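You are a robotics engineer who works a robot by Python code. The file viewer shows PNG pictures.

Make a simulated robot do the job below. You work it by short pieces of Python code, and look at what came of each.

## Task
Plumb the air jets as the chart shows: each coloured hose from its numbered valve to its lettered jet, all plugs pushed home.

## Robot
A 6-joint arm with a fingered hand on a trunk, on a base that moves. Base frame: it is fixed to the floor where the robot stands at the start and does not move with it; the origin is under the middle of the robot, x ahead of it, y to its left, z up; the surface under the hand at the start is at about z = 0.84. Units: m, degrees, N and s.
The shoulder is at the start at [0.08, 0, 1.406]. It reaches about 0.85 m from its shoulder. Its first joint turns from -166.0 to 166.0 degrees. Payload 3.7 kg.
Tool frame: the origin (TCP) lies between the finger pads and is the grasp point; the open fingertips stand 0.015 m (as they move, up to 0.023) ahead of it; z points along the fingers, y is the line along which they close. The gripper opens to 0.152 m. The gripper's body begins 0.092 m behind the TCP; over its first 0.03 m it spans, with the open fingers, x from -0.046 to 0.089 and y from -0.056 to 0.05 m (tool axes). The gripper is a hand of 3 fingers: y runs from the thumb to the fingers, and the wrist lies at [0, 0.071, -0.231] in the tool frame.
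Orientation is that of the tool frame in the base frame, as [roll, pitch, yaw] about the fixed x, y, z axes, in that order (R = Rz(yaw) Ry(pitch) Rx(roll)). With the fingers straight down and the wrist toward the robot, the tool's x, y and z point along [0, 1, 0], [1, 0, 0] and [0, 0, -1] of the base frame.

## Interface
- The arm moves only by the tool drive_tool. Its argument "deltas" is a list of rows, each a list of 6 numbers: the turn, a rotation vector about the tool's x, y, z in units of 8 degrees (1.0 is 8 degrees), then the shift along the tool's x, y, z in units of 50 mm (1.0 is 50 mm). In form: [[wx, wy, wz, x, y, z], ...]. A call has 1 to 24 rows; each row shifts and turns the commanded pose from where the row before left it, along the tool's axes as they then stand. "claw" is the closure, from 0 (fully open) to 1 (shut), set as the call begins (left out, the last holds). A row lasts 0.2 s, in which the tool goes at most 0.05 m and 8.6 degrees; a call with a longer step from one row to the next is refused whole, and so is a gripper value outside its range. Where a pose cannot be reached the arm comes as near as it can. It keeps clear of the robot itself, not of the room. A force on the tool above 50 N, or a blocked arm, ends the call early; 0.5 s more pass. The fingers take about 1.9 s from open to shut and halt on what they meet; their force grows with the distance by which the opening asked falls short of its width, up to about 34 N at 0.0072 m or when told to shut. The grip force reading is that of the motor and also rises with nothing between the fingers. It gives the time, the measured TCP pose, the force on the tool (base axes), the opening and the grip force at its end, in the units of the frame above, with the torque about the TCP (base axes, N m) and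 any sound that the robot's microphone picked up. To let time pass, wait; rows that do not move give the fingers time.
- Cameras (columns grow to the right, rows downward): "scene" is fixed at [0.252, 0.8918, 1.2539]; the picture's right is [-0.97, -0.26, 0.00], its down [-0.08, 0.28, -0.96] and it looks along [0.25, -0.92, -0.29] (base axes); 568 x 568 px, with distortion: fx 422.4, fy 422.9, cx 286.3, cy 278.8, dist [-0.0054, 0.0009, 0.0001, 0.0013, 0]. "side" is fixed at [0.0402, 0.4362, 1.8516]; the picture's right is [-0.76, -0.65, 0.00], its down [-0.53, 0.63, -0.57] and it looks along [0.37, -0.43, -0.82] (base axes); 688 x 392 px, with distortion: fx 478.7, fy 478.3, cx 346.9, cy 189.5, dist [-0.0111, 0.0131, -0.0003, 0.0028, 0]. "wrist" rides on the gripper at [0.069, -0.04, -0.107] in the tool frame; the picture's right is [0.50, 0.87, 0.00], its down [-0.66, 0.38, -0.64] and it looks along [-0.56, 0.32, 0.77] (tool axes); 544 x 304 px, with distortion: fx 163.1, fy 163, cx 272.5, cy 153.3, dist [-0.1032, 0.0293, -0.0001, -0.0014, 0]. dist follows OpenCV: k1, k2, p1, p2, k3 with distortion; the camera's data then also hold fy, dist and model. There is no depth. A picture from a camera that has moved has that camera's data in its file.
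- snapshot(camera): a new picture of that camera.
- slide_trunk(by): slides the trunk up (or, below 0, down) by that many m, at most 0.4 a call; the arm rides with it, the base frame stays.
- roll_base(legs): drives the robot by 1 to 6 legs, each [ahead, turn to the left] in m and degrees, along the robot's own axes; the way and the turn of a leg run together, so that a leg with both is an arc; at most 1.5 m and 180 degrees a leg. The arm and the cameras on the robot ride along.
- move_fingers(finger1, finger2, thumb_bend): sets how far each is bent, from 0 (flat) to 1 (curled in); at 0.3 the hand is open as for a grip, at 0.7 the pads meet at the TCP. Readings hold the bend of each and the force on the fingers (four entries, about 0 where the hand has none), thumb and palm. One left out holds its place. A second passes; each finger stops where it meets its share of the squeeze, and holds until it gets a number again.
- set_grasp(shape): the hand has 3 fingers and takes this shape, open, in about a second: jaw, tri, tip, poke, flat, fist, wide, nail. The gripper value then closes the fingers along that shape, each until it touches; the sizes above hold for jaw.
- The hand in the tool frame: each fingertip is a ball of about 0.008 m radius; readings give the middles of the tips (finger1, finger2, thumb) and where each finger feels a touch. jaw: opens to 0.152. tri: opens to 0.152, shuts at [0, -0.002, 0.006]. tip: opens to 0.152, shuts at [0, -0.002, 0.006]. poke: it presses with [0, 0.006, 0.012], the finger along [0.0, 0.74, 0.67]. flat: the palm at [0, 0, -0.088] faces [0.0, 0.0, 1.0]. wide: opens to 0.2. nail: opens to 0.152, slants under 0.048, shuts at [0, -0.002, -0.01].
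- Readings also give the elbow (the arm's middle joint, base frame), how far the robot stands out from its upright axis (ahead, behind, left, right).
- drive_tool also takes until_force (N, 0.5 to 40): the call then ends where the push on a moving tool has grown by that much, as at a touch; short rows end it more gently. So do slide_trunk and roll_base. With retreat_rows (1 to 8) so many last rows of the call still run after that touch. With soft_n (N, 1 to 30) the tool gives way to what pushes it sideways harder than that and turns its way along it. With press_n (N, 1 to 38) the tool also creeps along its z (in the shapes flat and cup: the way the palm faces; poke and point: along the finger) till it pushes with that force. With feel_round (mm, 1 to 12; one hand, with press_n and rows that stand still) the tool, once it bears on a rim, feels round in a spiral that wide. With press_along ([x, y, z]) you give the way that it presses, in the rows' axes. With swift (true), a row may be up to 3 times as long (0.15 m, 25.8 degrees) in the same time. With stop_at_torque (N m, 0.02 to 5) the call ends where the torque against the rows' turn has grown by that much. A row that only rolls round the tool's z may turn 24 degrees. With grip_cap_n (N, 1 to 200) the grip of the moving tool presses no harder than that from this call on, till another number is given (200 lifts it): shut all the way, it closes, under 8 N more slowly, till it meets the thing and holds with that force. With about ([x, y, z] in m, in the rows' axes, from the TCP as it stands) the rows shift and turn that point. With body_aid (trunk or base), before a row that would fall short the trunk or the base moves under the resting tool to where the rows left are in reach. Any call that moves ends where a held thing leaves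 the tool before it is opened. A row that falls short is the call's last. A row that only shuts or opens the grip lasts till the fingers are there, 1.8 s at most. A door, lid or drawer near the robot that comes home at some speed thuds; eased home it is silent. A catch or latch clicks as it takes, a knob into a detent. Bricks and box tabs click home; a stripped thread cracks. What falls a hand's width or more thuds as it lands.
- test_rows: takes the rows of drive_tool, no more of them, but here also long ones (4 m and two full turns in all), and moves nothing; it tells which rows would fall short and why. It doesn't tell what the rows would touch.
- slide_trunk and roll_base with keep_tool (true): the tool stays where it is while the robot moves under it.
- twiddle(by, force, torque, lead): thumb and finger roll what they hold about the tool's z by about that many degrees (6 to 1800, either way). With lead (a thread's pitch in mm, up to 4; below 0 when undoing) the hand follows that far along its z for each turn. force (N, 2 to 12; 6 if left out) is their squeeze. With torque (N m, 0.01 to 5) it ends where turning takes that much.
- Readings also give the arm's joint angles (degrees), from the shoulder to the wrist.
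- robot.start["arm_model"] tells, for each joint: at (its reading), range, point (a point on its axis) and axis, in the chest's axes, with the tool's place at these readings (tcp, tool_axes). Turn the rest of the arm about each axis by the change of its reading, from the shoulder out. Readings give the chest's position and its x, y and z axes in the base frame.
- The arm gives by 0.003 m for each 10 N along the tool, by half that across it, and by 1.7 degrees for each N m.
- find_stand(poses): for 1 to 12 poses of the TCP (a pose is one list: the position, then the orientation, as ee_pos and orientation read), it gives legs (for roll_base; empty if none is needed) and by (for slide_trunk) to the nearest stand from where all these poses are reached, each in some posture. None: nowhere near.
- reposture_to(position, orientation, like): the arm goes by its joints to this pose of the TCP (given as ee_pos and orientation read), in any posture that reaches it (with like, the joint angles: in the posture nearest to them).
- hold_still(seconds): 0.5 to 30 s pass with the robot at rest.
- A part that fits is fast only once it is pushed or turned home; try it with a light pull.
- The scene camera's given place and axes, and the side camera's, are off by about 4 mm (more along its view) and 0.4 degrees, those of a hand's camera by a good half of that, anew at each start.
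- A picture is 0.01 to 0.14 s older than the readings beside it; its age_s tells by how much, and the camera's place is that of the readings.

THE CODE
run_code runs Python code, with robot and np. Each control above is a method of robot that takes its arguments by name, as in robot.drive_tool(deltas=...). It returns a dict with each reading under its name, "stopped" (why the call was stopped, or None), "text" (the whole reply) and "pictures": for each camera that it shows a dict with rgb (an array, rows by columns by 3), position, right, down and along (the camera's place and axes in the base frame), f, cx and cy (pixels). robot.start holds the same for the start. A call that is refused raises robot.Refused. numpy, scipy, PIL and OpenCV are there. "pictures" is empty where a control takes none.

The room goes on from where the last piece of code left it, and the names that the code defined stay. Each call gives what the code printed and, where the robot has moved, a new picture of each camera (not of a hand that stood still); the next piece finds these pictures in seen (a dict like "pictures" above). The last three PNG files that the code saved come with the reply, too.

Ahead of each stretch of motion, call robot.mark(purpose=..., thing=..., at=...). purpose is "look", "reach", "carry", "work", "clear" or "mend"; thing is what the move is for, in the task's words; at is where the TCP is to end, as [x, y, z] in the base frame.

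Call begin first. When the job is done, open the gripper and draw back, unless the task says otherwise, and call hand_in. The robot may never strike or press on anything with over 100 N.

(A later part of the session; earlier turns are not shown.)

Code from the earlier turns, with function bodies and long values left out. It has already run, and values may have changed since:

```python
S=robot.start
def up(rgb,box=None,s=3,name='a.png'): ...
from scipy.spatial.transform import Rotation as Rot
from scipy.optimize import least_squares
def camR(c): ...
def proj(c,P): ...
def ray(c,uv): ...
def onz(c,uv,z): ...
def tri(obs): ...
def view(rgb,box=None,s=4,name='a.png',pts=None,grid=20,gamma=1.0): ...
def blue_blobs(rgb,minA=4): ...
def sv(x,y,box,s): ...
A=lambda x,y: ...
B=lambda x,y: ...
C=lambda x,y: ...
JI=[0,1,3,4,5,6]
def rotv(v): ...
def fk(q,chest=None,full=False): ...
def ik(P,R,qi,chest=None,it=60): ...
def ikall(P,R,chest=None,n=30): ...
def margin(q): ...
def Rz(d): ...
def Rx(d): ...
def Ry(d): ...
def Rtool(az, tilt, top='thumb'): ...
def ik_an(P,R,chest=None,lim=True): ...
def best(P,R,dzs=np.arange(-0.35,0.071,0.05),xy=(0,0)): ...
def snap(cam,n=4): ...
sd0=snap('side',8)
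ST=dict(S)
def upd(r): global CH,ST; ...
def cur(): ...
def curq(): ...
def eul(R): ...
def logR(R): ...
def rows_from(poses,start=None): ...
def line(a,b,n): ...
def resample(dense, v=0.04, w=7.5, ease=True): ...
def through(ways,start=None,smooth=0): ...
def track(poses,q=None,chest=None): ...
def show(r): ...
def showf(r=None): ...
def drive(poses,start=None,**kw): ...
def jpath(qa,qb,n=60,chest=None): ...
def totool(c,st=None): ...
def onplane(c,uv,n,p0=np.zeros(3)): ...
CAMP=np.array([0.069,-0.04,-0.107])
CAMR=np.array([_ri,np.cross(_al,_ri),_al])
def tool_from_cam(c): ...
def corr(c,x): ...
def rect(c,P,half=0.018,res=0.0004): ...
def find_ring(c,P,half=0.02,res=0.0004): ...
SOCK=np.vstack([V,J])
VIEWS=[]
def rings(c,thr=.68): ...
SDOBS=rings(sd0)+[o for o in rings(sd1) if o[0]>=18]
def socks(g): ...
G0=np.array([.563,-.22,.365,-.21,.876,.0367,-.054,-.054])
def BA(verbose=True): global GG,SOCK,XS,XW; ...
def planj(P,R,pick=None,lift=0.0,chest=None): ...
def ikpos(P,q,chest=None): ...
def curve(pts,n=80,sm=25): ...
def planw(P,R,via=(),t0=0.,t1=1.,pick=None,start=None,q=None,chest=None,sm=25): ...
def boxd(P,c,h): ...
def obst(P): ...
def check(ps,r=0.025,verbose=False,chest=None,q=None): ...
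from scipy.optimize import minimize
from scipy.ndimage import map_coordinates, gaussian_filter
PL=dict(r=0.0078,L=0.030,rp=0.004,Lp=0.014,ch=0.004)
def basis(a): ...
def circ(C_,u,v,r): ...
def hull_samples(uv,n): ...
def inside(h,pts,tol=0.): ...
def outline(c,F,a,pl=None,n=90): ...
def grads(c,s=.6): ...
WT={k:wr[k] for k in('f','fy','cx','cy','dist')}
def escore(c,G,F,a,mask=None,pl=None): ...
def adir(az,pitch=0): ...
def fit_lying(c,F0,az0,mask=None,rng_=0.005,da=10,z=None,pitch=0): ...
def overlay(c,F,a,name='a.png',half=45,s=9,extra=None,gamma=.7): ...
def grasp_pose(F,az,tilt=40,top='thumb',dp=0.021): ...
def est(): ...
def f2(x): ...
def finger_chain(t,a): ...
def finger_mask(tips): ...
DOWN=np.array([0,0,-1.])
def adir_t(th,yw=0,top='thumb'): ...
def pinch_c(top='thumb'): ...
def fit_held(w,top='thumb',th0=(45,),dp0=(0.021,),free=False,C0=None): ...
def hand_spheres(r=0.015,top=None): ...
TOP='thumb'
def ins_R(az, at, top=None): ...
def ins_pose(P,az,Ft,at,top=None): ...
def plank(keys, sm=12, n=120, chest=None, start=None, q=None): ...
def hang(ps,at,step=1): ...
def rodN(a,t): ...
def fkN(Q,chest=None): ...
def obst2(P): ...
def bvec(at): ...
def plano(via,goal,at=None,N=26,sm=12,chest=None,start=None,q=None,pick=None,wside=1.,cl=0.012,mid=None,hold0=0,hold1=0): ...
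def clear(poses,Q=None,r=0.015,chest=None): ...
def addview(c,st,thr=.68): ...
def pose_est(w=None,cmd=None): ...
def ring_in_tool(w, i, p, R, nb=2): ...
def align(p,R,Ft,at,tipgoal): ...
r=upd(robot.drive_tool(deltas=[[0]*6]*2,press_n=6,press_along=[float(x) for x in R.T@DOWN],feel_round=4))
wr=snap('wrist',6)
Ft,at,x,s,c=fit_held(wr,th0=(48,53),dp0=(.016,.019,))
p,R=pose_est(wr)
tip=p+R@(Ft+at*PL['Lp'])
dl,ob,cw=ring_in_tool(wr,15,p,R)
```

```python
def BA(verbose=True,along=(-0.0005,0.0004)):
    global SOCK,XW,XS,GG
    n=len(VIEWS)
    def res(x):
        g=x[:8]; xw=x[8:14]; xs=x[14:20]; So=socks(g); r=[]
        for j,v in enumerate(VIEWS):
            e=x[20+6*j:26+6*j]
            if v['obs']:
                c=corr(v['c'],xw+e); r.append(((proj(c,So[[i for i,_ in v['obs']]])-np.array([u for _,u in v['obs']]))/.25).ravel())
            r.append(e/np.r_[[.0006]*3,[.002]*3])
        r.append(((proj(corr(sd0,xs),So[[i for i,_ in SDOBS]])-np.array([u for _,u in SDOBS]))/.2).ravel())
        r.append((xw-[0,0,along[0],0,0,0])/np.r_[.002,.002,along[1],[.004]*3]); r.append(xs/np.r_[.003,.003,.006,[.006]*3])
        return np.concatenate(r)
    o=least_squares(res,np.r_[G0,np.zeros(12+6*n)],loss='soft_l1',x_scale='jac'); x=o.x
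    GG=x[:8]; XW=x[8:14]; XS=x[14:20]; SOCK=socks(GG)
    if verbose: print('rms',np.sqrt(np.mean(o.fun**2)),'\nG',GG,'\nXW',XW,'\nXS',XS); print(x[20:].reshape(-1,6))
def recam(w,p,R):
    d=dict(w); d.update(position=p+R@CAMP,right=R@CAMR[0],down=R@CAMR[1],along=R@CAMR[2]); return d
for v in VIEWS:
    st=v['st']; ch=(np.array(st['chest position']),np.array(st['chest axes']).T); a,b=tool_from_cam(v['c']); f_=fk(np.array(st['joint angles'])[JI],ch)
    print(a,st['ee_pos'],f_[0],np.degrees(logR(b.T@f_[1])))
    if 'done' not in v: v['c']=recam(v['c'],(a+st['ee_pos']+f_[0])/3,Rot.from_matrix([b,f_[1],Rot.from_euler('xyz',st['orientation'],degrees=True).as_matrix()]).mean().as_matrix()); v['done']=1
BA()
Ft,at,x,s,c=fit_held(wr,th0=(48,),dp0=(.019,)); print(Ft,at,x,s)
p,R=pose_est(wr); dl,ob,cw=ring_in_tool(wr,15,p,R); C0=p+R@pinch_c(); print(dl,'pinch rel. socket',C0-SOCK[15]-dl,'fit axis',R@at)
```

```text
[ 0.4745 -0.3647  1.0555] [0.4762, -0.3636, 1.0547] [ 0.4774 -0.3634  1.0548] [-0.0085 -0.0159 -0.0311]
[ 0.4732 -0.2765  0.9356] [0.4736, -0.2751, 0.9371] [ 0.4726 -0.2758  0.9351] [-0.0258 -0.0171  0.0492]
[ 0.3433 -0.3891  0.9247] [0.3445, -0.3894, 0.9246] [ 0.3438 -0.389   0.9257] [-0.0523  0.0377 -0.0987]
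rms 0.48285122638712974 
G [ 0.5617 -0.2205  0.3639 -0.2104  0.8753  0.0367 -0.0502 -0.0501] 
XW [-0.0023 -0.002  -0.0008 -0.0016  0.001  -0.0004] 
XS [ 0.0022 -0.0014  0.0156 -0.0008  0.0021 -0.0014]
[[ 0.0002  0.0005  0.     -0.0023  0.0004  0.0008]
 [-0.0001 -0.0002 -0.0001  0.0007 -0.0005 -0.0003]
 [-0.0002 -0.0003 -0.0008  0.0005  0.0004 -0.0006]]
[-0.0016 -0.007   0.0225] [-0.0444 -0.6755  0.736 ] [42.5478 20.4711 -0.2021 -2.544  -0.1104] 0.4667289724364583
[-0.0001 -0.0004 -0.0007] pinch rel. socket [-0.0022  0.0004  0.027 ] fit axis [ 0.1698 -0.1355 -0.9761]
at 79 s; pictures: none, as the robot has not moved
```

```python
Ho=SOCK[15]+dl+[0,0,-0.002]
R2=R@Rx(6); p2=Ho+R2@(R.T@(p-Ho)); print(p2-p,eul(R2))
r=drive(line((p,R),(p2,R2),3),start=(p,R)); print(r['wrist_torque'])
r=drive(line((p2,R2),(p2+[0,0,-0.012],R2),8),start=(p2,R2),until_force=8); showf(); print(r['wrist_torque']); print(r['text'][-300:])
wr=snap('wrist',6)
view(wr['rgb'],(235,95,305,165),12,'b.png',gamma=.5,grid=10)
```

```text
[ 0.0026 -0.0015  0.0011] [131.0247  -0.7767  59.6577]
t 80.0 stop None pos [0.3449, -0.3889, 0.9032] rpy [131.3, -0.5, 59.6] F [-1.9, 2.4, 2.4] w 0.0384 ff 10.1 q [64.6, 11.2, 0.0, 77.7, 5.4, -82.0, -34.7] chest [0.0003, 0.0003, 1.4749]
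[0.01, -0.03, -0.02]
t 81.5 stop stopped in row 5: the force on the tool changed by as much as was asked; the commanded pose now lies on the row's line, as far along as the tool got pos [0.3463, -0.3896, 0.9004] rpy [131.3, -0.8, 59.7] F [-0.9, 1.6, 4.0] w 0.0387 ff 10.1 q [64.6, 11.4, 0.0, 77.2, 5.6, -81.9, -34.8] chest [-0.0001, 0.0003, 1.4748]
bend [0.67, 0.66, 1.0] forces [10.7, 9.8, 0.0, 0.0, 0.1, 0.0] tips [[0.0122, 0.0067, 0.0071], [-0.0134, 0.0066, 0.0075], [0.0, 0.0306, -0.0403]] {'touch': [[0.0074, 0.0065, 0.0067], [-0.0071, 0.0068, 0.0067], None]}
[-0.02, -0.04, -0.04]
t: [0.376, 0.268, 0.304, 0.431]
chest position: [-0.0001, 0.0003, 1.4748]
chest axes: [[1.0, 0.0, 0.0005], [0.0, 1.0, -0.0005], [-0.0005, 0.0005, 1.0]]
stopped in row 5: the force on the tool changed by as much as was asked; the commanded pose now lies on the row's line, as far along as the tool got
at 82 s; pictures: scene, wrist, side, b.png
```

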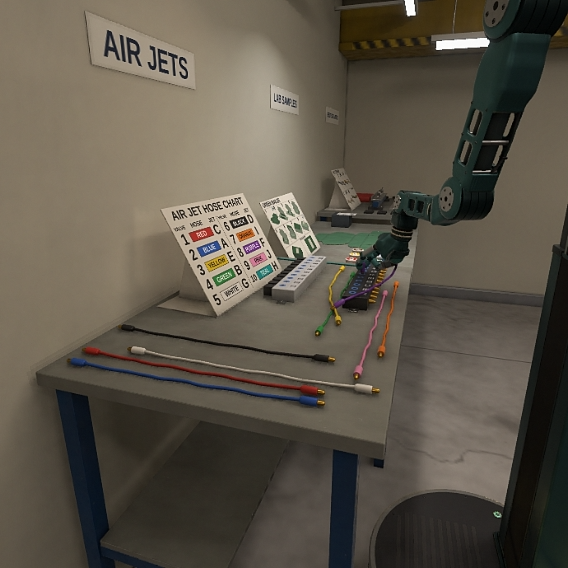

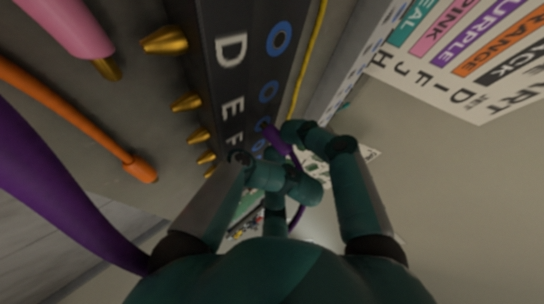

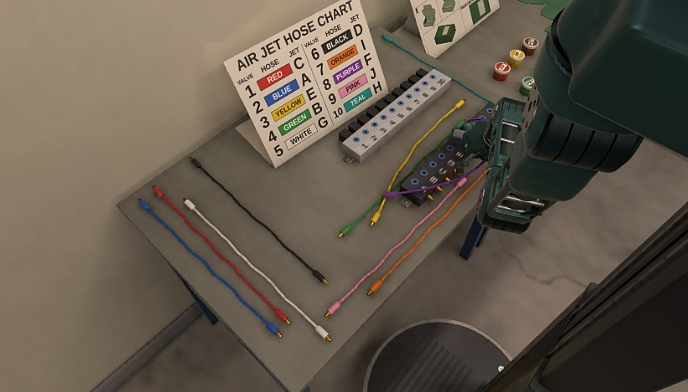

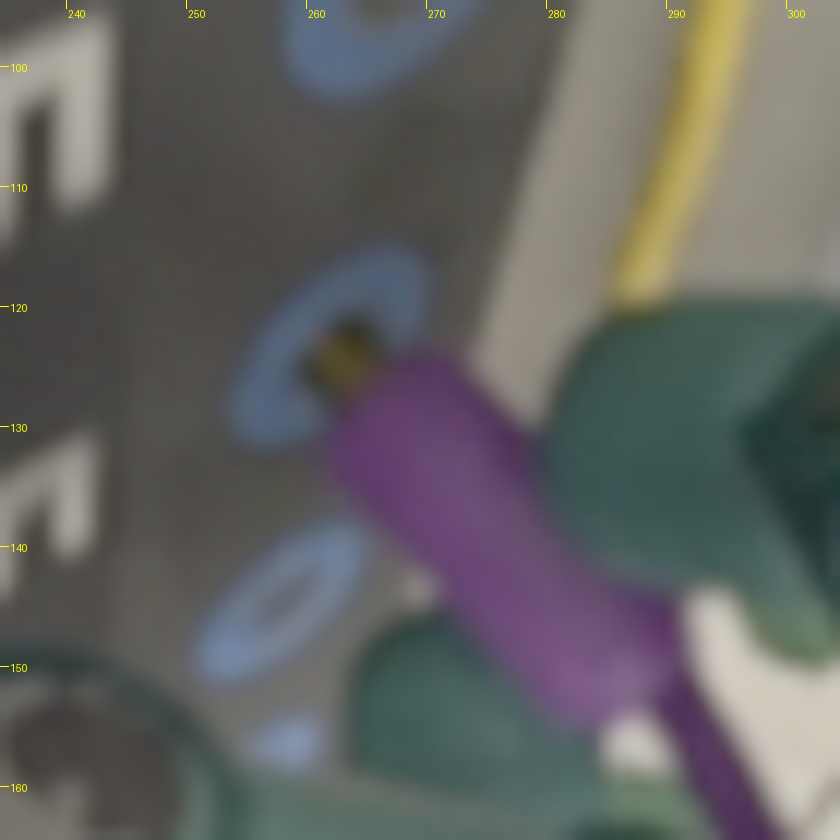

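```python
def meanF(n=3):
    r=upd(robot.drive_tool(deltas=[[0]*6]*n)); return np.array(r['force'])
def shift(dv,n=1,hold=3,**kw):
    p,R=cur(); row=[0,0,0]+[float(x) for x in R.T@np.array(dv,float)/0.05/n]
    r=upd(robot.drive_tool(deltas=[row]*n+[[0]*6]*hold,**kw)); print('pos',r['ee_pos'],'fk',fk(curq())[0],'F',r['force'],'T',r['wrist_torque'],'ff',r['finger forces'][:2],r['stopped'],{k:v for k,v in r.items() if k not in S and k not in('touch',"joints allow a turn about the tool's z of")}); return r
r=shift([-0.0008,0.001,0.0])
```

```text
pos [0.346, -0.3892, 0.9006] fk [ 0.346  -0.3895  0.902 ] F [0.2, 0.2, 2.0] T [-0.01, -0.04, -0.02] ff [10.4, 9.8] None {'mean force': [-0.39, 1.21, 2.89]}
at 82 s; pictures: scene, wrist, side
```

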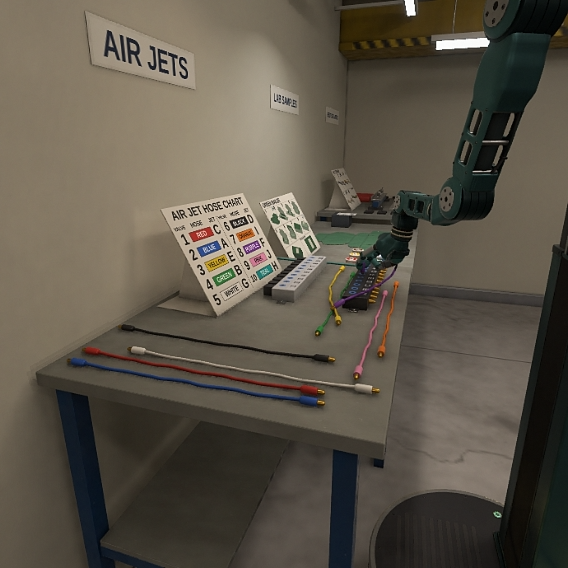

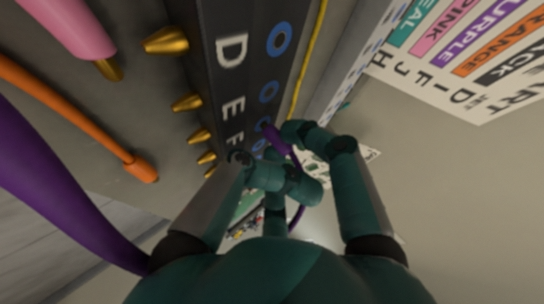

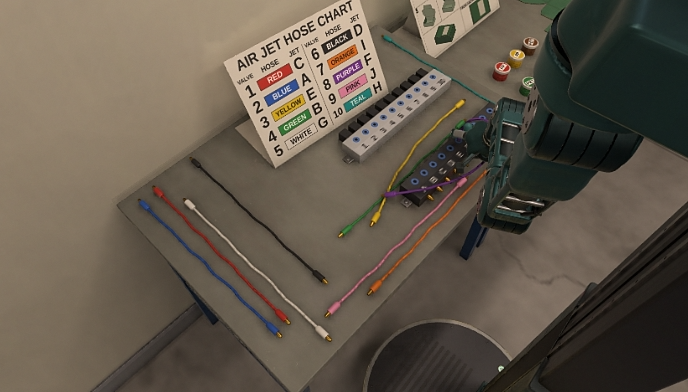

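```python
wr=snap('wrist',8)
def escore_body(c,G,F,a,mask):
    p,n,k=outline(c,F,a); p=p[k==0]; n=n[k==0]; co=[p[:,1],p[:,0]]
    e=np.sqrt(sum((map_coordinates(G[0][j],co,order=1)*n[:,0]+map_coordinates(G[1][j],co,order=1)*n[:,1])**2 for j in range(3)))
    e=np.tanh(e/.07); w=1-map_coordinates(mask,co,order=1); return ((e*w).sum()+.3*(1-w).sum())/len(e)
def depth_fit(w,i,h0=(0.0,0.003,0.006,0.009,0.012),name='c.png'):
    p,R=pose_est(w); dl,ob,cw=ring_in_tool(w,i,p,R); dl=np.zeros(3) if dl is None else dl; Ho=SOCK[i]+dl; C0=p+R@pinch_c(TOP); G=grads(cw); mk=finger_mask(ST['fingertips'])
    def un(x):
        top=C0+np.array([x[1],x[2],0])/1000; a=Ho-top; a/=np.linalg.norm(a); return Ho-a*x[0]/1000,a
    f=lambda x:-escore_body(cw,G,*un(x),mk)+.004*(x[1]**2+x[2]**2)
    rs=[minimize(f,np.array([h*1000,0,0]),method='Nelder-Mead',options=dict(xatol=.03,fatol=1e-5,initial_simplex=np.array([h*1000,0,0])+np.vstack([np.zeros(3),np.eye(3)]))) for h in h0]
    o=min(rs,key=lambda o:o.fun); F,a=un(o.x); print('gap mm',np.round(o.x,1),'score',round(-o.fun,2),'axis',np.round(a,3),'pinch above top',np.round(C0-Ho,4),'rings',ob)
    overlay(cw,F,a,name,half=25,s=16,extra=proj(cw,circ(Ho,np.array([1.,0,0]),np.array([0,1.,0]),.0095)[::2]),gamma=.5); return o.x[0]/1000,a,C0-Ho
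depth_fit(wr,15)
```

```text
gap mm [ 6.8  0.2 -0.1] score 0.47 axis [ 0.018  0.023 -1.   ] pinch above top [-0.0007 -0.0005  0.0265] rings [('D', 0.93), ('E', 0.93), ('F', 0.73), ('G', 0.8)]
at 82 s; pictures: c.png
```

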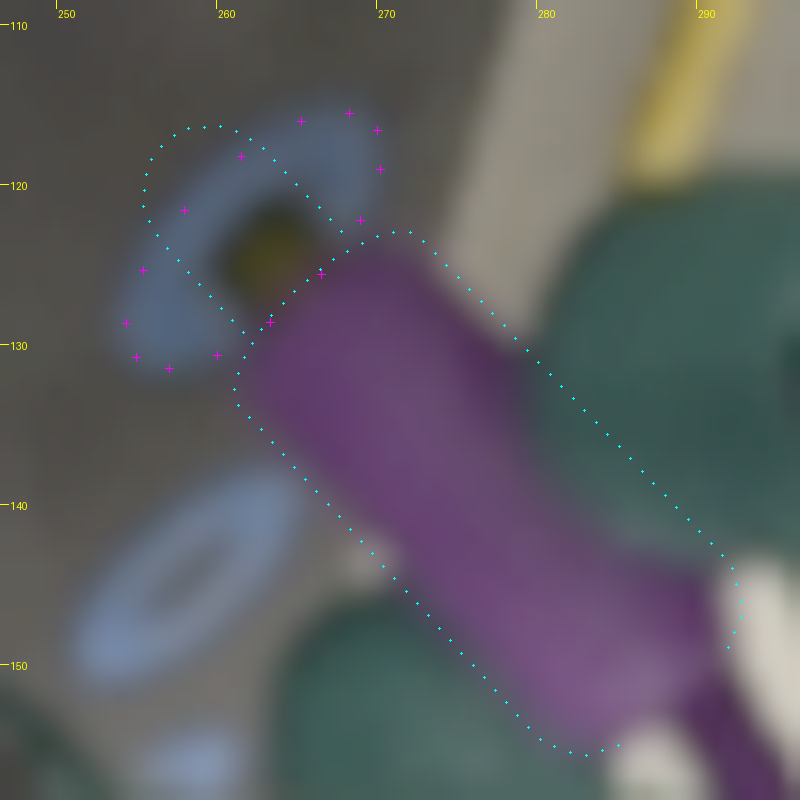

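```python
for k in range(4):
    r=shift([-0.0001,0.00015,-0.002],n=1,hold=2)
wr=snap('wrist',8); depth_fit(wr,15)
```

```text
pos [0.3462, -0.3892, 0.9002] fk [ 0.3464 -0.3893  0.9007] F [-1.1, 0.9, 5.4] T [-0.05, -0.05, 0.03] ff [10.2, 10.0] None {'mean force': [-1.16, 1.03, 5.74]}
pos [0.3463, -0.3883, 0.9005] fk [ 0.3461 -0.3891  0.8997] F [-1.5, 0.6, 8.9] T [-0.1, -0.1, -0.05] ff [9.6, 9.9] None {'mean force': [-1.43, 0.13, 9.14]}
pos [0.3454, -0.3879, 0.8992] fk [ 0.3459 -0.3893  0.8991] F [-0.4, 0.6, 9.8] T [-0.06, -0.1, -0.04] ff [9.9, 9.3] None {'mean force': [-0.63, 0.45, 10.38]}
pos [0.3476, -0.3878, 0.8928] fk [ 0.3476 -0.3887  0.8934] F [0.1, -0.3, 2.5] T [-0.07, -0.05, -0.01] ff [6.6, 6.4] None {'mean force': [0.43, 0.01, 3.6]}
gap mm [ 4.3  0.  -0.1] score 0.43 axis [ 0.024  0.037 -0.999] pinch above top [-0.0005 -0.0006  0.0185] rings [('D', 0.93), ('E', 0.91), ('F', 0.77)]
at 86 s; pictures: scene, wrist, side, c.png
```

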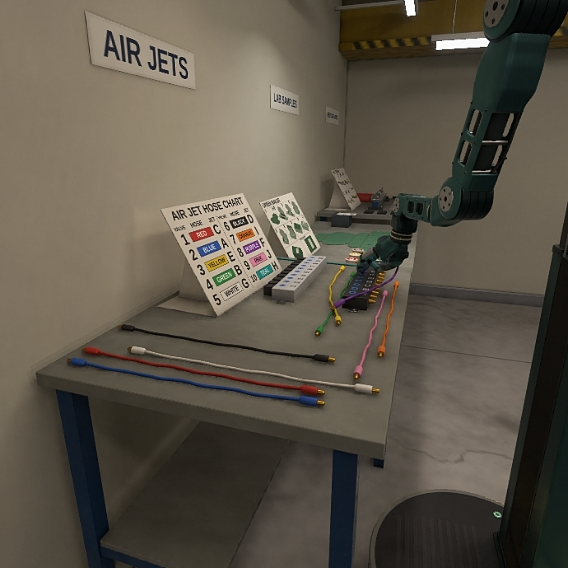

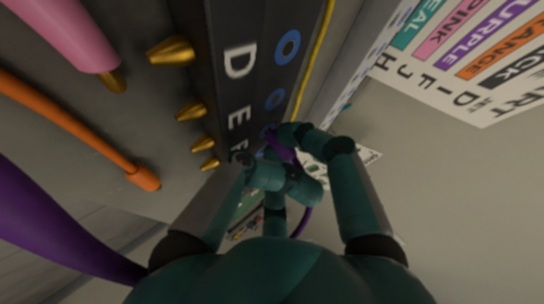

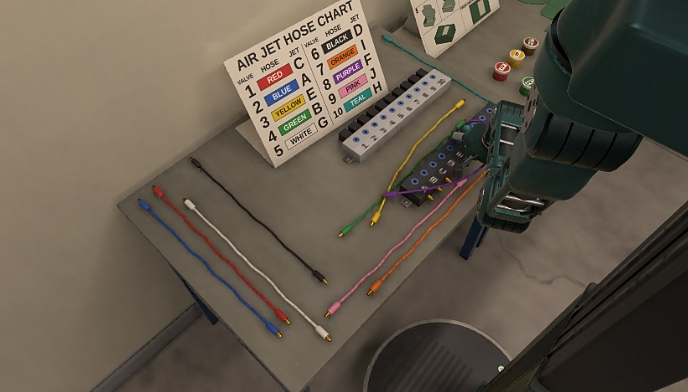

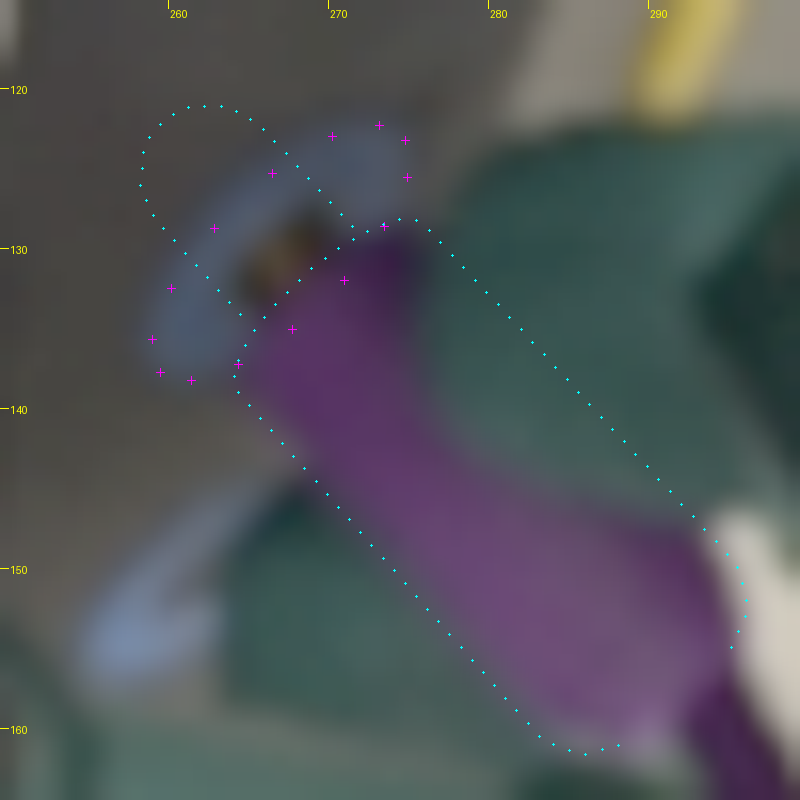

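```python
showf()
r=upd(robot.move_fingers(finger1=0.635,finger2=0.635)); show(r); showf()
wr=snap('wrist',4); p,R=pose_est(wr); dl,ob,cw=ring_in_tool(wr,15,p,R); Ho=SOCK[15]+dl
SH=np.array([0,0.0056,0.006])   # middle between the two tips when shut round the hose
pg=Ho+[0,0,0.042]-R@SH; print(pg-p)
r=drive(line((p,R),(pg,R),3),start=(p,R))
wr=snap('wrist',6); sc1=snap('scene')
view(wr['rgb'],(215,80,325,180),9,'a.png',gamma=.5,grid=10,pts=proj(corr(WT,XW),ST['fingertips']))
view(sc1['rgb'],(320,220,420,320),9,'b.png',gamma=.5,grid=10)
```

```text
bend [0.69, 0.68, 1.0] forces [6.6, 6.4, 0.0, 0.1, 0.0, 0.1] tips [[0.0084, 0.0058, 0.0058], [-0.0113, 0.0068, 0.0073], [0.0, 0.0306, -0.0403]] {'touch': [[0.0058, 0.0053, 0.0057], [-0.0069, 0.0059, 0.0063], None]}
t 86.8 stop None pos [0.3462, -0.387, 0.8912] rpy [131.4, -0.8, 59.7] F [0.8, 1.0, -0.1] w 0.0386 ff 0.0 q [64.5, 11.5, 0.0, 75.2, 5.6, -80.0, -34.8] chest [0.0008, -0.0005, 1.4748]
bend [0.63, 0.63, 1.0] forces [0.0, 0.1, 0.0, 0.0, 0.1, 0.0] tips [[0.0197, 0.0117, 0.0062], [-0.0194, 0.011, 0.0062], [0.0003, 0.0288, -0.0392]] {}
[ 0.0012 -0.0019  0.025 ]
t 87.9 stop None pos [0.3491, -0.3871, 0.9133] rpy [131.7, -0.9, 59.8] F [2.6, 2.6, 0.3] w 0.038 ff 0.1 q [64.2, 11.2, 0.0, 80.7, 5.5, -85.4, -34.0] chest [0.0011, -0.0007, 1.475]
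at 88 s; pictures: scene, wrist, side, a.png, b.png
```

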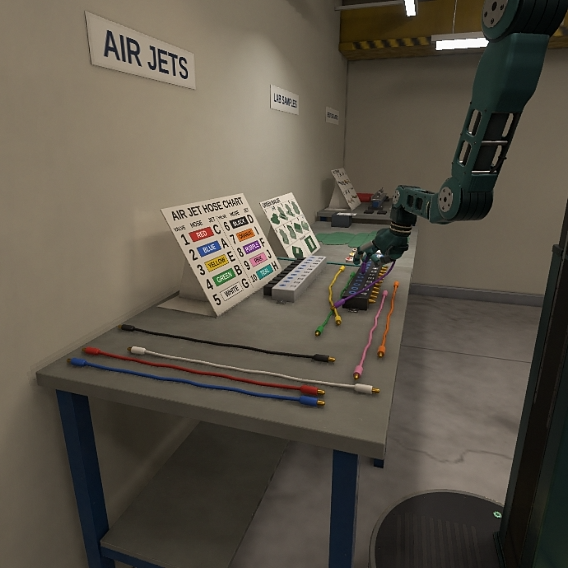

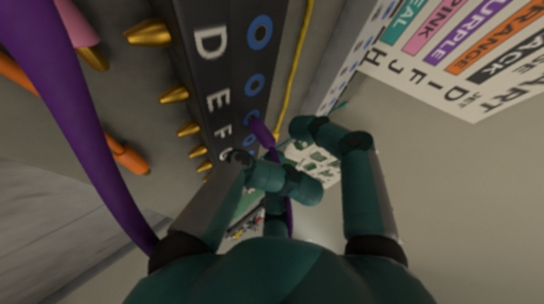

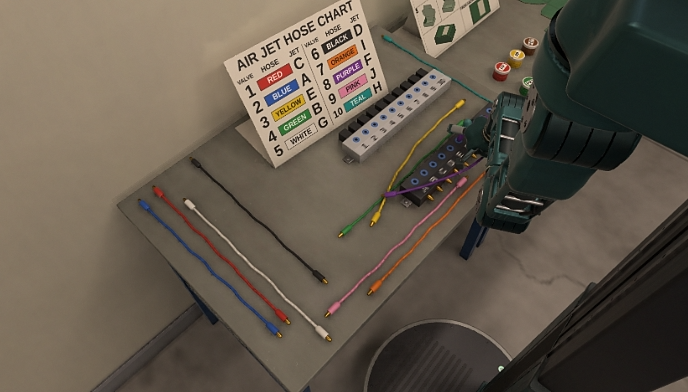

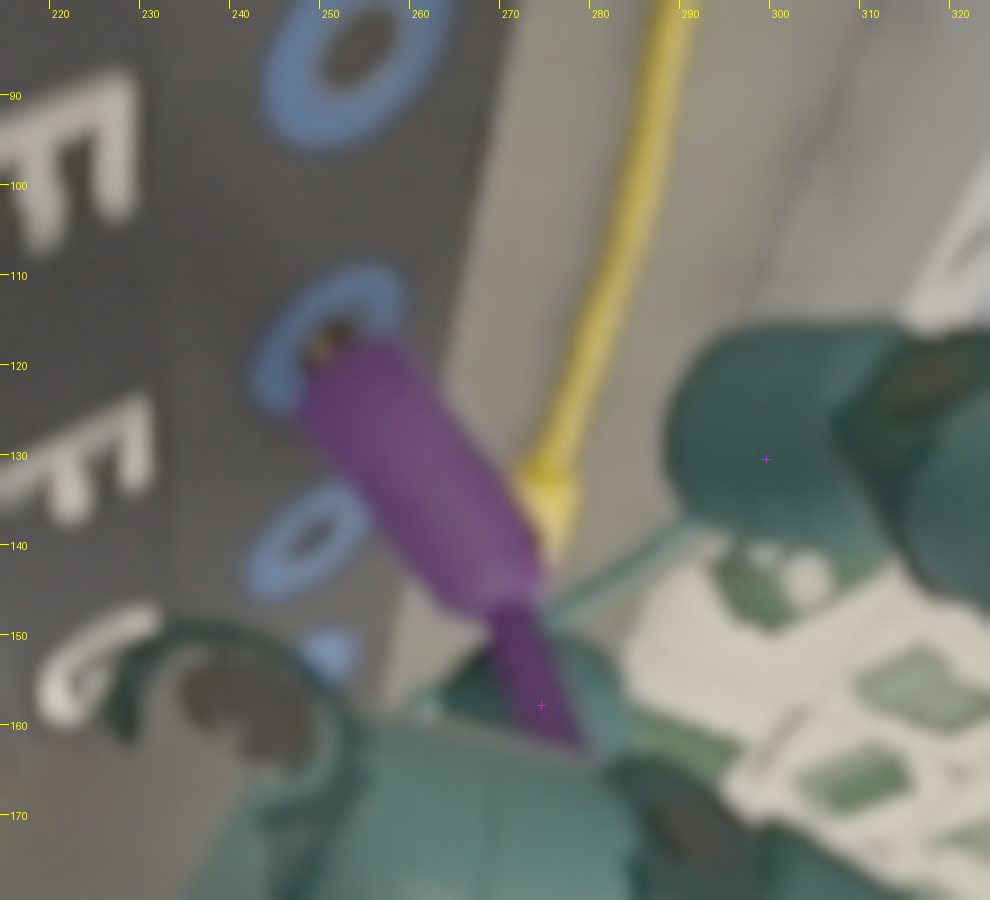

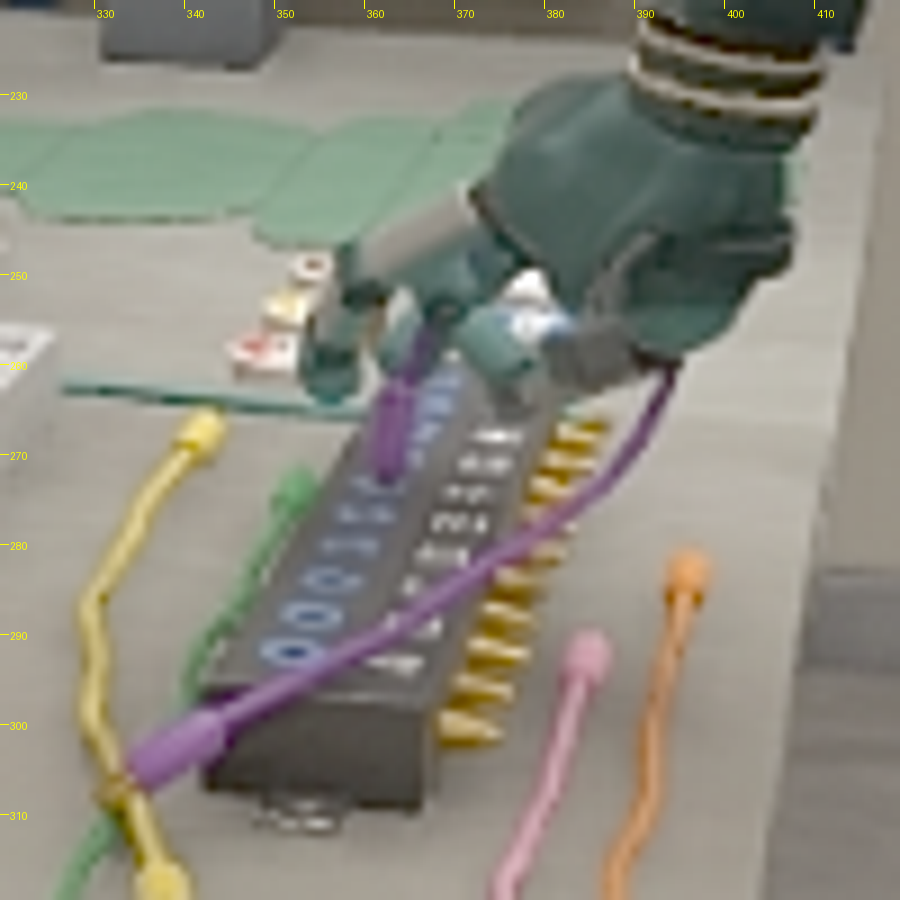

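```python
def fit_standing(w,i,h0=(0.0,0.004,0.008),name='c.png'):
    p,R=pose_est(w); dl,ob,cw=ring_in_tool(w,i,p,R); dl=np.zeros(3) if dl is None else dl; Ho=SOCK[i]+dl; G=grads(cw); mk=finger_mask(ST['fingertips'])
    def un(x):
        a=np.array([x[1]/57.3,x[2]/57.3,-1]); a/=np.linalg.norm(a); return Ho-a*x[0]/1000,a
    f=lambda x:-escore_body(cw,G,*un(x),mk)+.0004*(x[1]**2+x[2]**2)
    rs=[minimize(f,np.array([h*1000,0,0]),method='Nelder-Mead',options=dict(xatol=.03,fatol=1e-5,initial_simplex=np.array([h*1000,0,0])+np.vstack([np.zeros(3),np.diag([1,3,3])]))) for h in h0]
    o=min(rs,key=lambda o:o.fun); F,a=un(o.x); print('gap mm, lean deg',np.round(o.x,1),'score',round(-o.fun,2),'rings',ob)
    if name: overlay(cw,F,a,name,half=28,s=14,extra=proj(cw,circ(Ho,np.array([1.,0,0]),np.array([0,1.,0]),.0095)[::2]),gamma=.5)
    return F,a,p,R
F,a,p,R=fit_standing(wr,15); rear=F-a*PL['L']; print('rear rel. tips',rear-(p+R@SH),R.T@(rear-p))
print(meanF())
```

```text
gap mm, lean deg [2.6 7.3 3.4] score 0.55 rings [('D', 0.94), ('E', 0.94), ('F', 0.84), ('G', 0.82)]
rear rel. tips [-0.0054 -0.0039 -0.0078] [-0.0062 -0.002   0.0091]
[ 2.6  2.2 -0.5]
at 89 s; pictures: scene, wrist, side, c.png
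```

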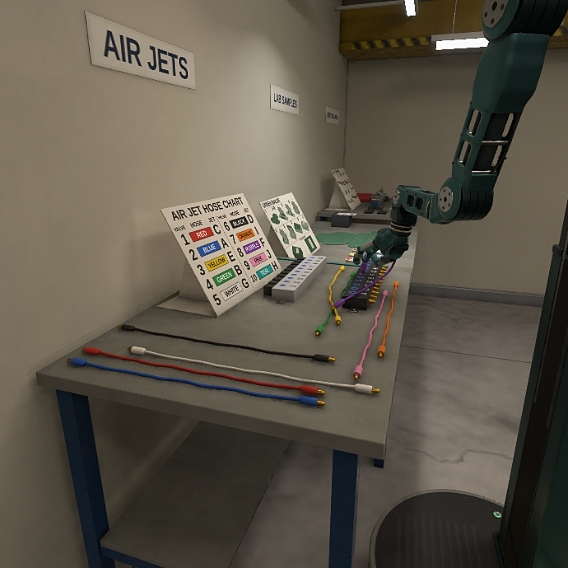

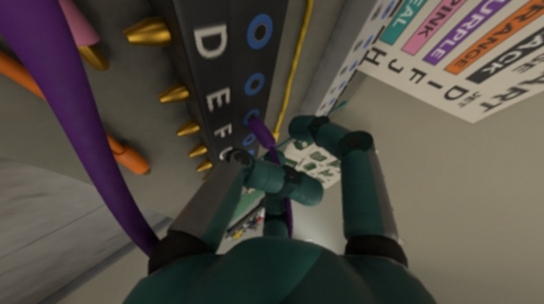

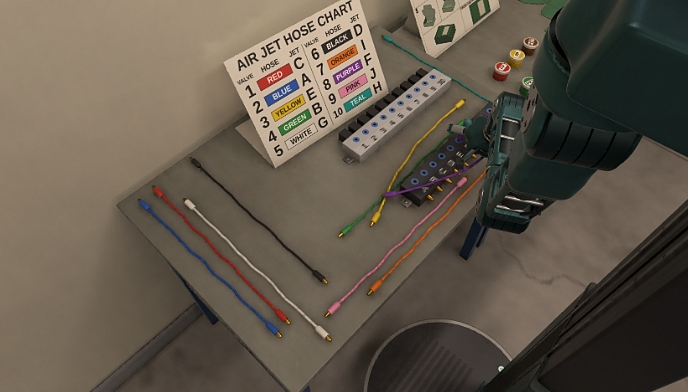

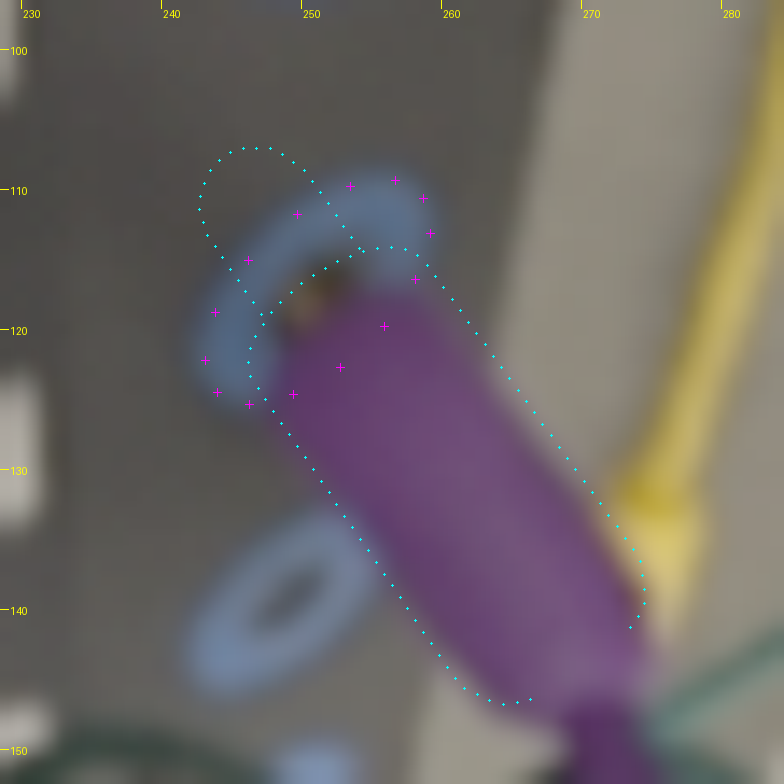

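```python
r=shift(0.002*adir(150)+0.0015*adir(240)+[0,0,0.002],hold=0)
r=upd(robot.move_fingers(finger1=0.69,finger2=0.69)); show(r); showf()
wr=snap('wrist',6)
view(wr['rgb'],(215,80,325,180),9,'a.png',gamma=.5,grid=10,pts=proj(corr(WT,XW),ST['fingertips']))
```

```text
pos [0.3463, -0.3893, 0.915] fk [ 0.3474 -0.3897  0.9159] F [2.7, 1.5, -3.6] T [0.03, 0.01, 0.03] ff [0.0, 0.0] stopped in row 1: the held thing left the tool; the commanded pose is now the measured one {'stopped in row 1': 'the held thing left the tool; the commanded pose is now the measured one'}
t 90.9 stop None pos [0.347, -0.3897, 0.9162] rpy [131.5, -1.0, 59.8] F [3.1, -1.7, 0.2] w 0.0382 ff 2.2 q [64.6, 11.3, 0.0, 80.8, 5.6, -85.6, -34.4] chest [0.0012, -0.0012, 1.4755]
bend [0.69, 0.69, 1.0] forces [1.3, 2.1, 0.1, 0.0, 0.0, 0.0] tips [[0.0091, 0.0053, 0.0059], [-0.0089, 0.0055, 0.006], [0.0001, 0.0302, -0.0396]] {'touch': [[0.0041, 0.0008, 0.0071], [-0.0046, 0.001, 0.007], None]}
at 91 s; pictures: scene, wrist, side, a.png
```

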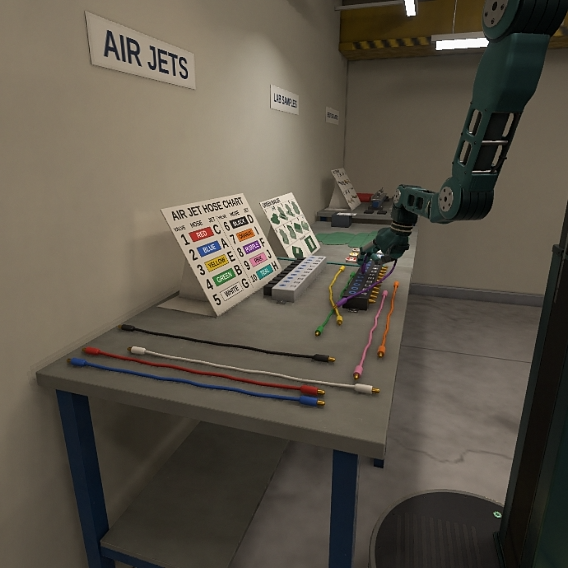

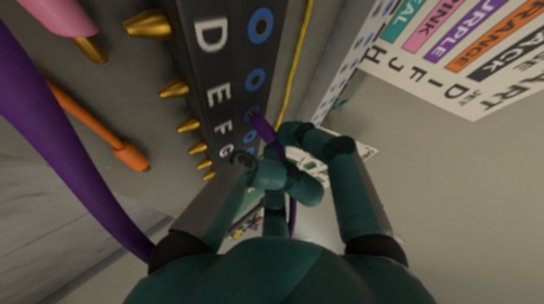

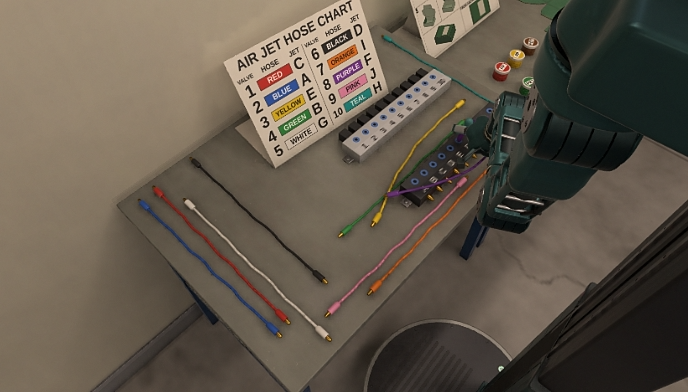

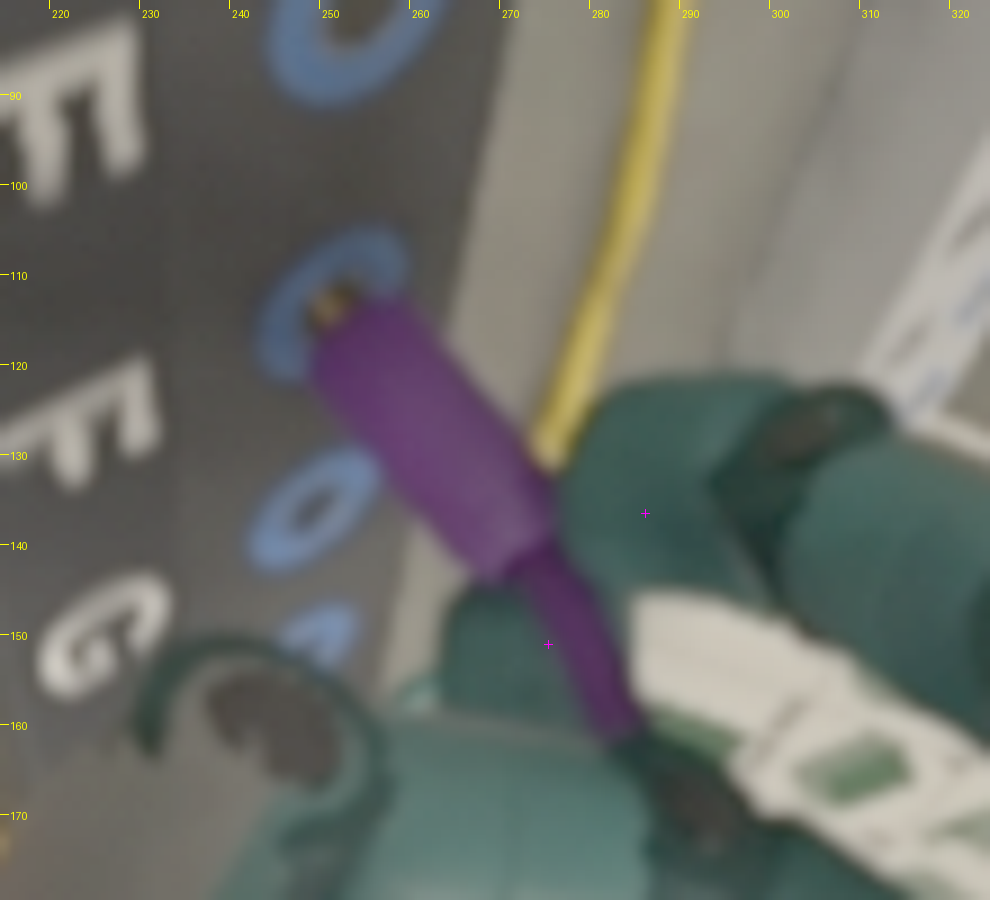

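```python
r=shift(0.001*adir(-30),hold=2)
for k in range(3):
    r=shift([0,0,-0.002],n=1,hold=2); showf()
wr=snap('wrist',6)
view(wr['rgb'],(215,80,325,180),9,'a.png',gamma=.5,grid=10,pts=proj(corr(WT,XW),ST['fingertips']))
```

```text
pos [0.3475, -0.3897, 0.9162] fk [ 0.348  -0.39    0.9161] F [2.3, -1.8, -0.6] T [0.01, 0.02, 0.0] ff [1.9, 2.6] None {'mean force': [1.83, -1.08, -0.1]}
pos [0.3473, -0.3896, 0.9159] fk [ 0.3476 -0.3904  0.9159] F [2.5, -0.2, 2.7] T [-0.03, -0.02, 0.02] ff [2.4, 2.9] None {'mean force': [2.38, -1.61, 2.64]}
bend [0.69, 0.69, 1.0] forces [2.4, 2.9, 0.0, 0.0, 0.0, 0.1] tips [[0.0091, 0.0053, 0.0059], [-0.0089, 0.0055, 0.006], [-0.0002, 0.0288, -0.0423]] {'touch': [[0.0042, 0.001, 0.0068], [-0.0033, 0.0009, 0.0077], None]}
pos [0.3476, -0.3891, 0.9127] fk [ 0.3478 -0.3897  0.9144] F [1.5, -0.1, 3.8] T [-0.01, -0.04, -0.01] ff [3.6, 2.7] None {'mean force': [2.33, -0.05, 4.38]}
bend [0.67, 0.68, 1.0] forces [3.6, 2.7, 0.1, 0.0, 0.1, 0.0] tips [[0.0096, 0.0057, 0.008], [-0.0117, 0.0054, 0.0071], [0.0005, 0.0298, -0.0398]] {'touch': [[0.0052, 0.0023, 0.0096], [-0.0056, 0.0022, 0.0071], None]}
pos [0.3475, -0.3916, 0.9125] fk [ 0.3468 -0.391   0.9129] F [2.8, -0.3, 6.3] T [-0.05, -0.02, -0.04] ff [5.3, 5.6] None {'mean force': [2.31, -1.15, 4.84]}
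bend [0.68, 0.68, 1.0] forces [5.3, 5.6, 0.0, 0.0, 0.0, 0.0] tips [[0.0108, 0.0051, 0.0058], [-0.0103, 0.0069, 0.0074], [-0.0001, 0.0294, -0.0401]] {'touch': [[0.0059, 0.0023, 0.0069], [-0.0051, 0.0013, 0.0084], None]}
at 95 s; pictures: scene, wrist, side, a.png
```

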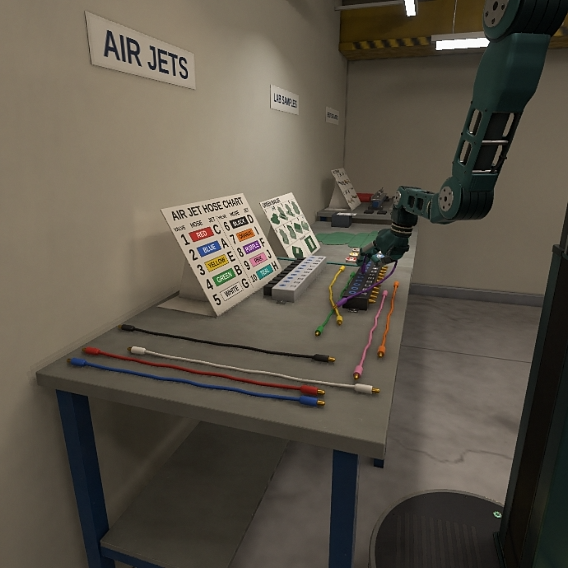

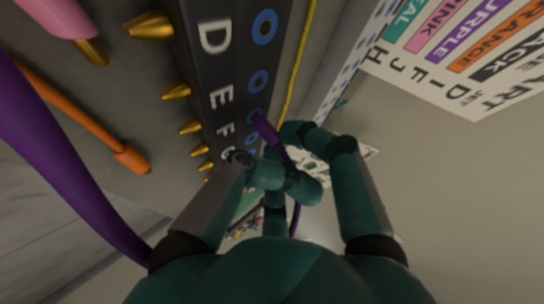

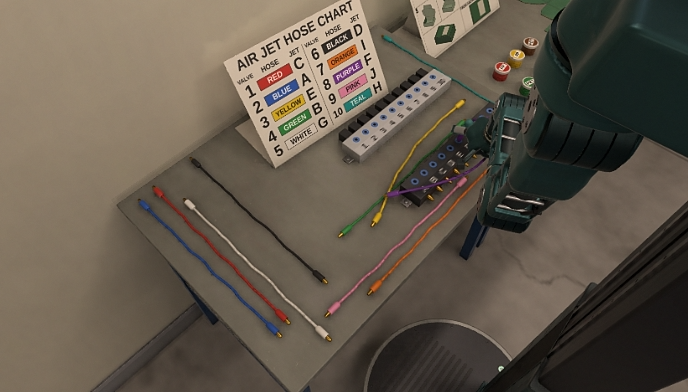

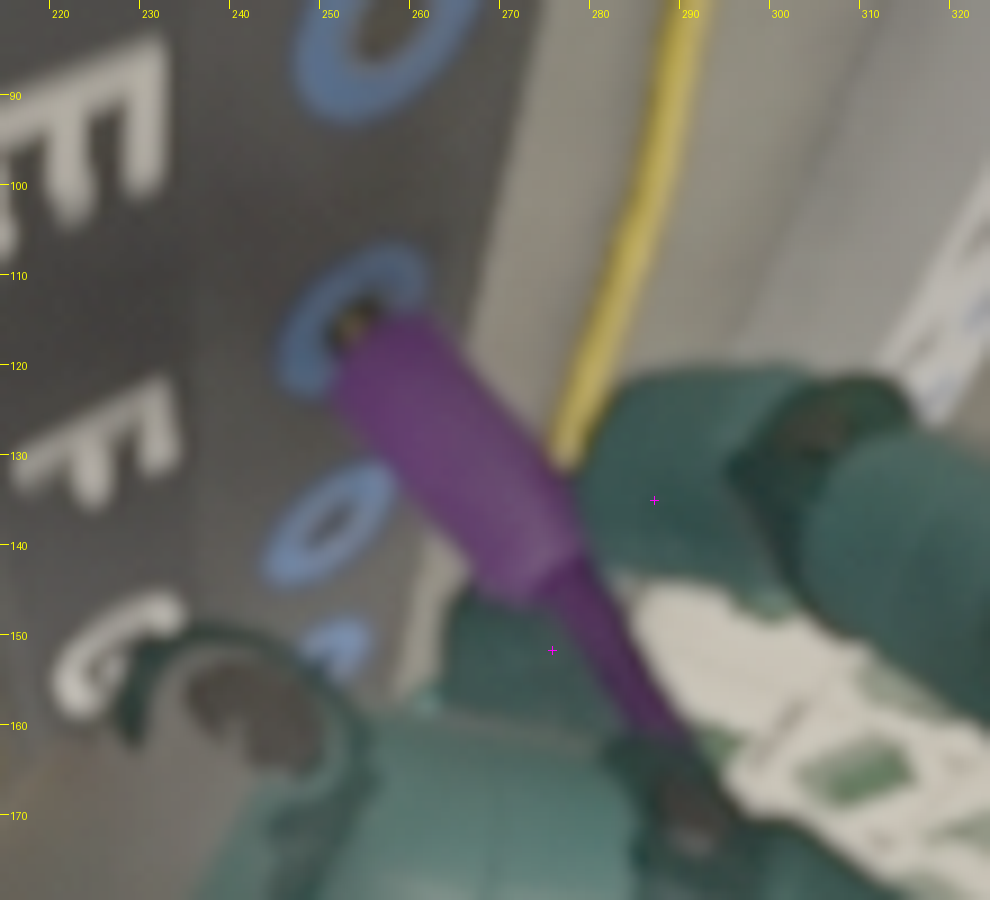

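```python
r=upd(robot.move_fingers(finger1=0.655,finger2=0.655)); showf()
r=shift(0.0025*adir(150)+[0,0,0.0045],hold=2)
r=upd(robot.move_fingers(finger1=0.95,finger2=0.95)); show(r); showf()
wr=snap('wrist',6)
view(wr['rgb'],(215,80,325,180),9,'a.png',gamma=.5,grid=10,pts=proj(corr(WT,XW),ST['fingertips']))
```

```text
bend [0.65, 0.65, 1.0] forces [0.0, 0.0, 0.0, 0.0, 0.0, 0.0] tips [[0.0159, 0.0094, 0.0057], [-0.0157, 0.0092, 0.0073], [-0.0001, 0.0294, -0.0401]] {}
pos [0.344, -0.3874, 0.9138] fk [ 0.3445 -0.3871  0.9154] F [2.3, 1.9, -3.1] T [-0.01, 0.03, 0.0] ff [0.0, 0.0] None {'mean force': [1.41, 1.12, -1.68]}
t 97.3 stop None pos [0.3449, -0.3882, 0.9143] rpy [131.4, -0.9, 59.9] F [2.8, -0.6, -0.2] w 0.0354 ff 4.9 q [64.7, 11.1, 0.0, 81.0, 5.6, -85.5, -34.5] chest [0.0005, -0.0005, 1.4761]
bend [0.7, 0.7, 1.0] forces [6.3, 4.8, 0.0, 0.0, 0.0, 0.0] tips [[0.009, 0.0049, 0.003], [-0.0083, 0.0044, 0.0035], [-0.0008, 0.0288, -0.0411]] {'touch': [[0.0042, 0.0015, 0.0056], [-0.0046, 0.0026, 0.0053], None]}
at 98 s; pictures: scene, wrist, side, a.png
```

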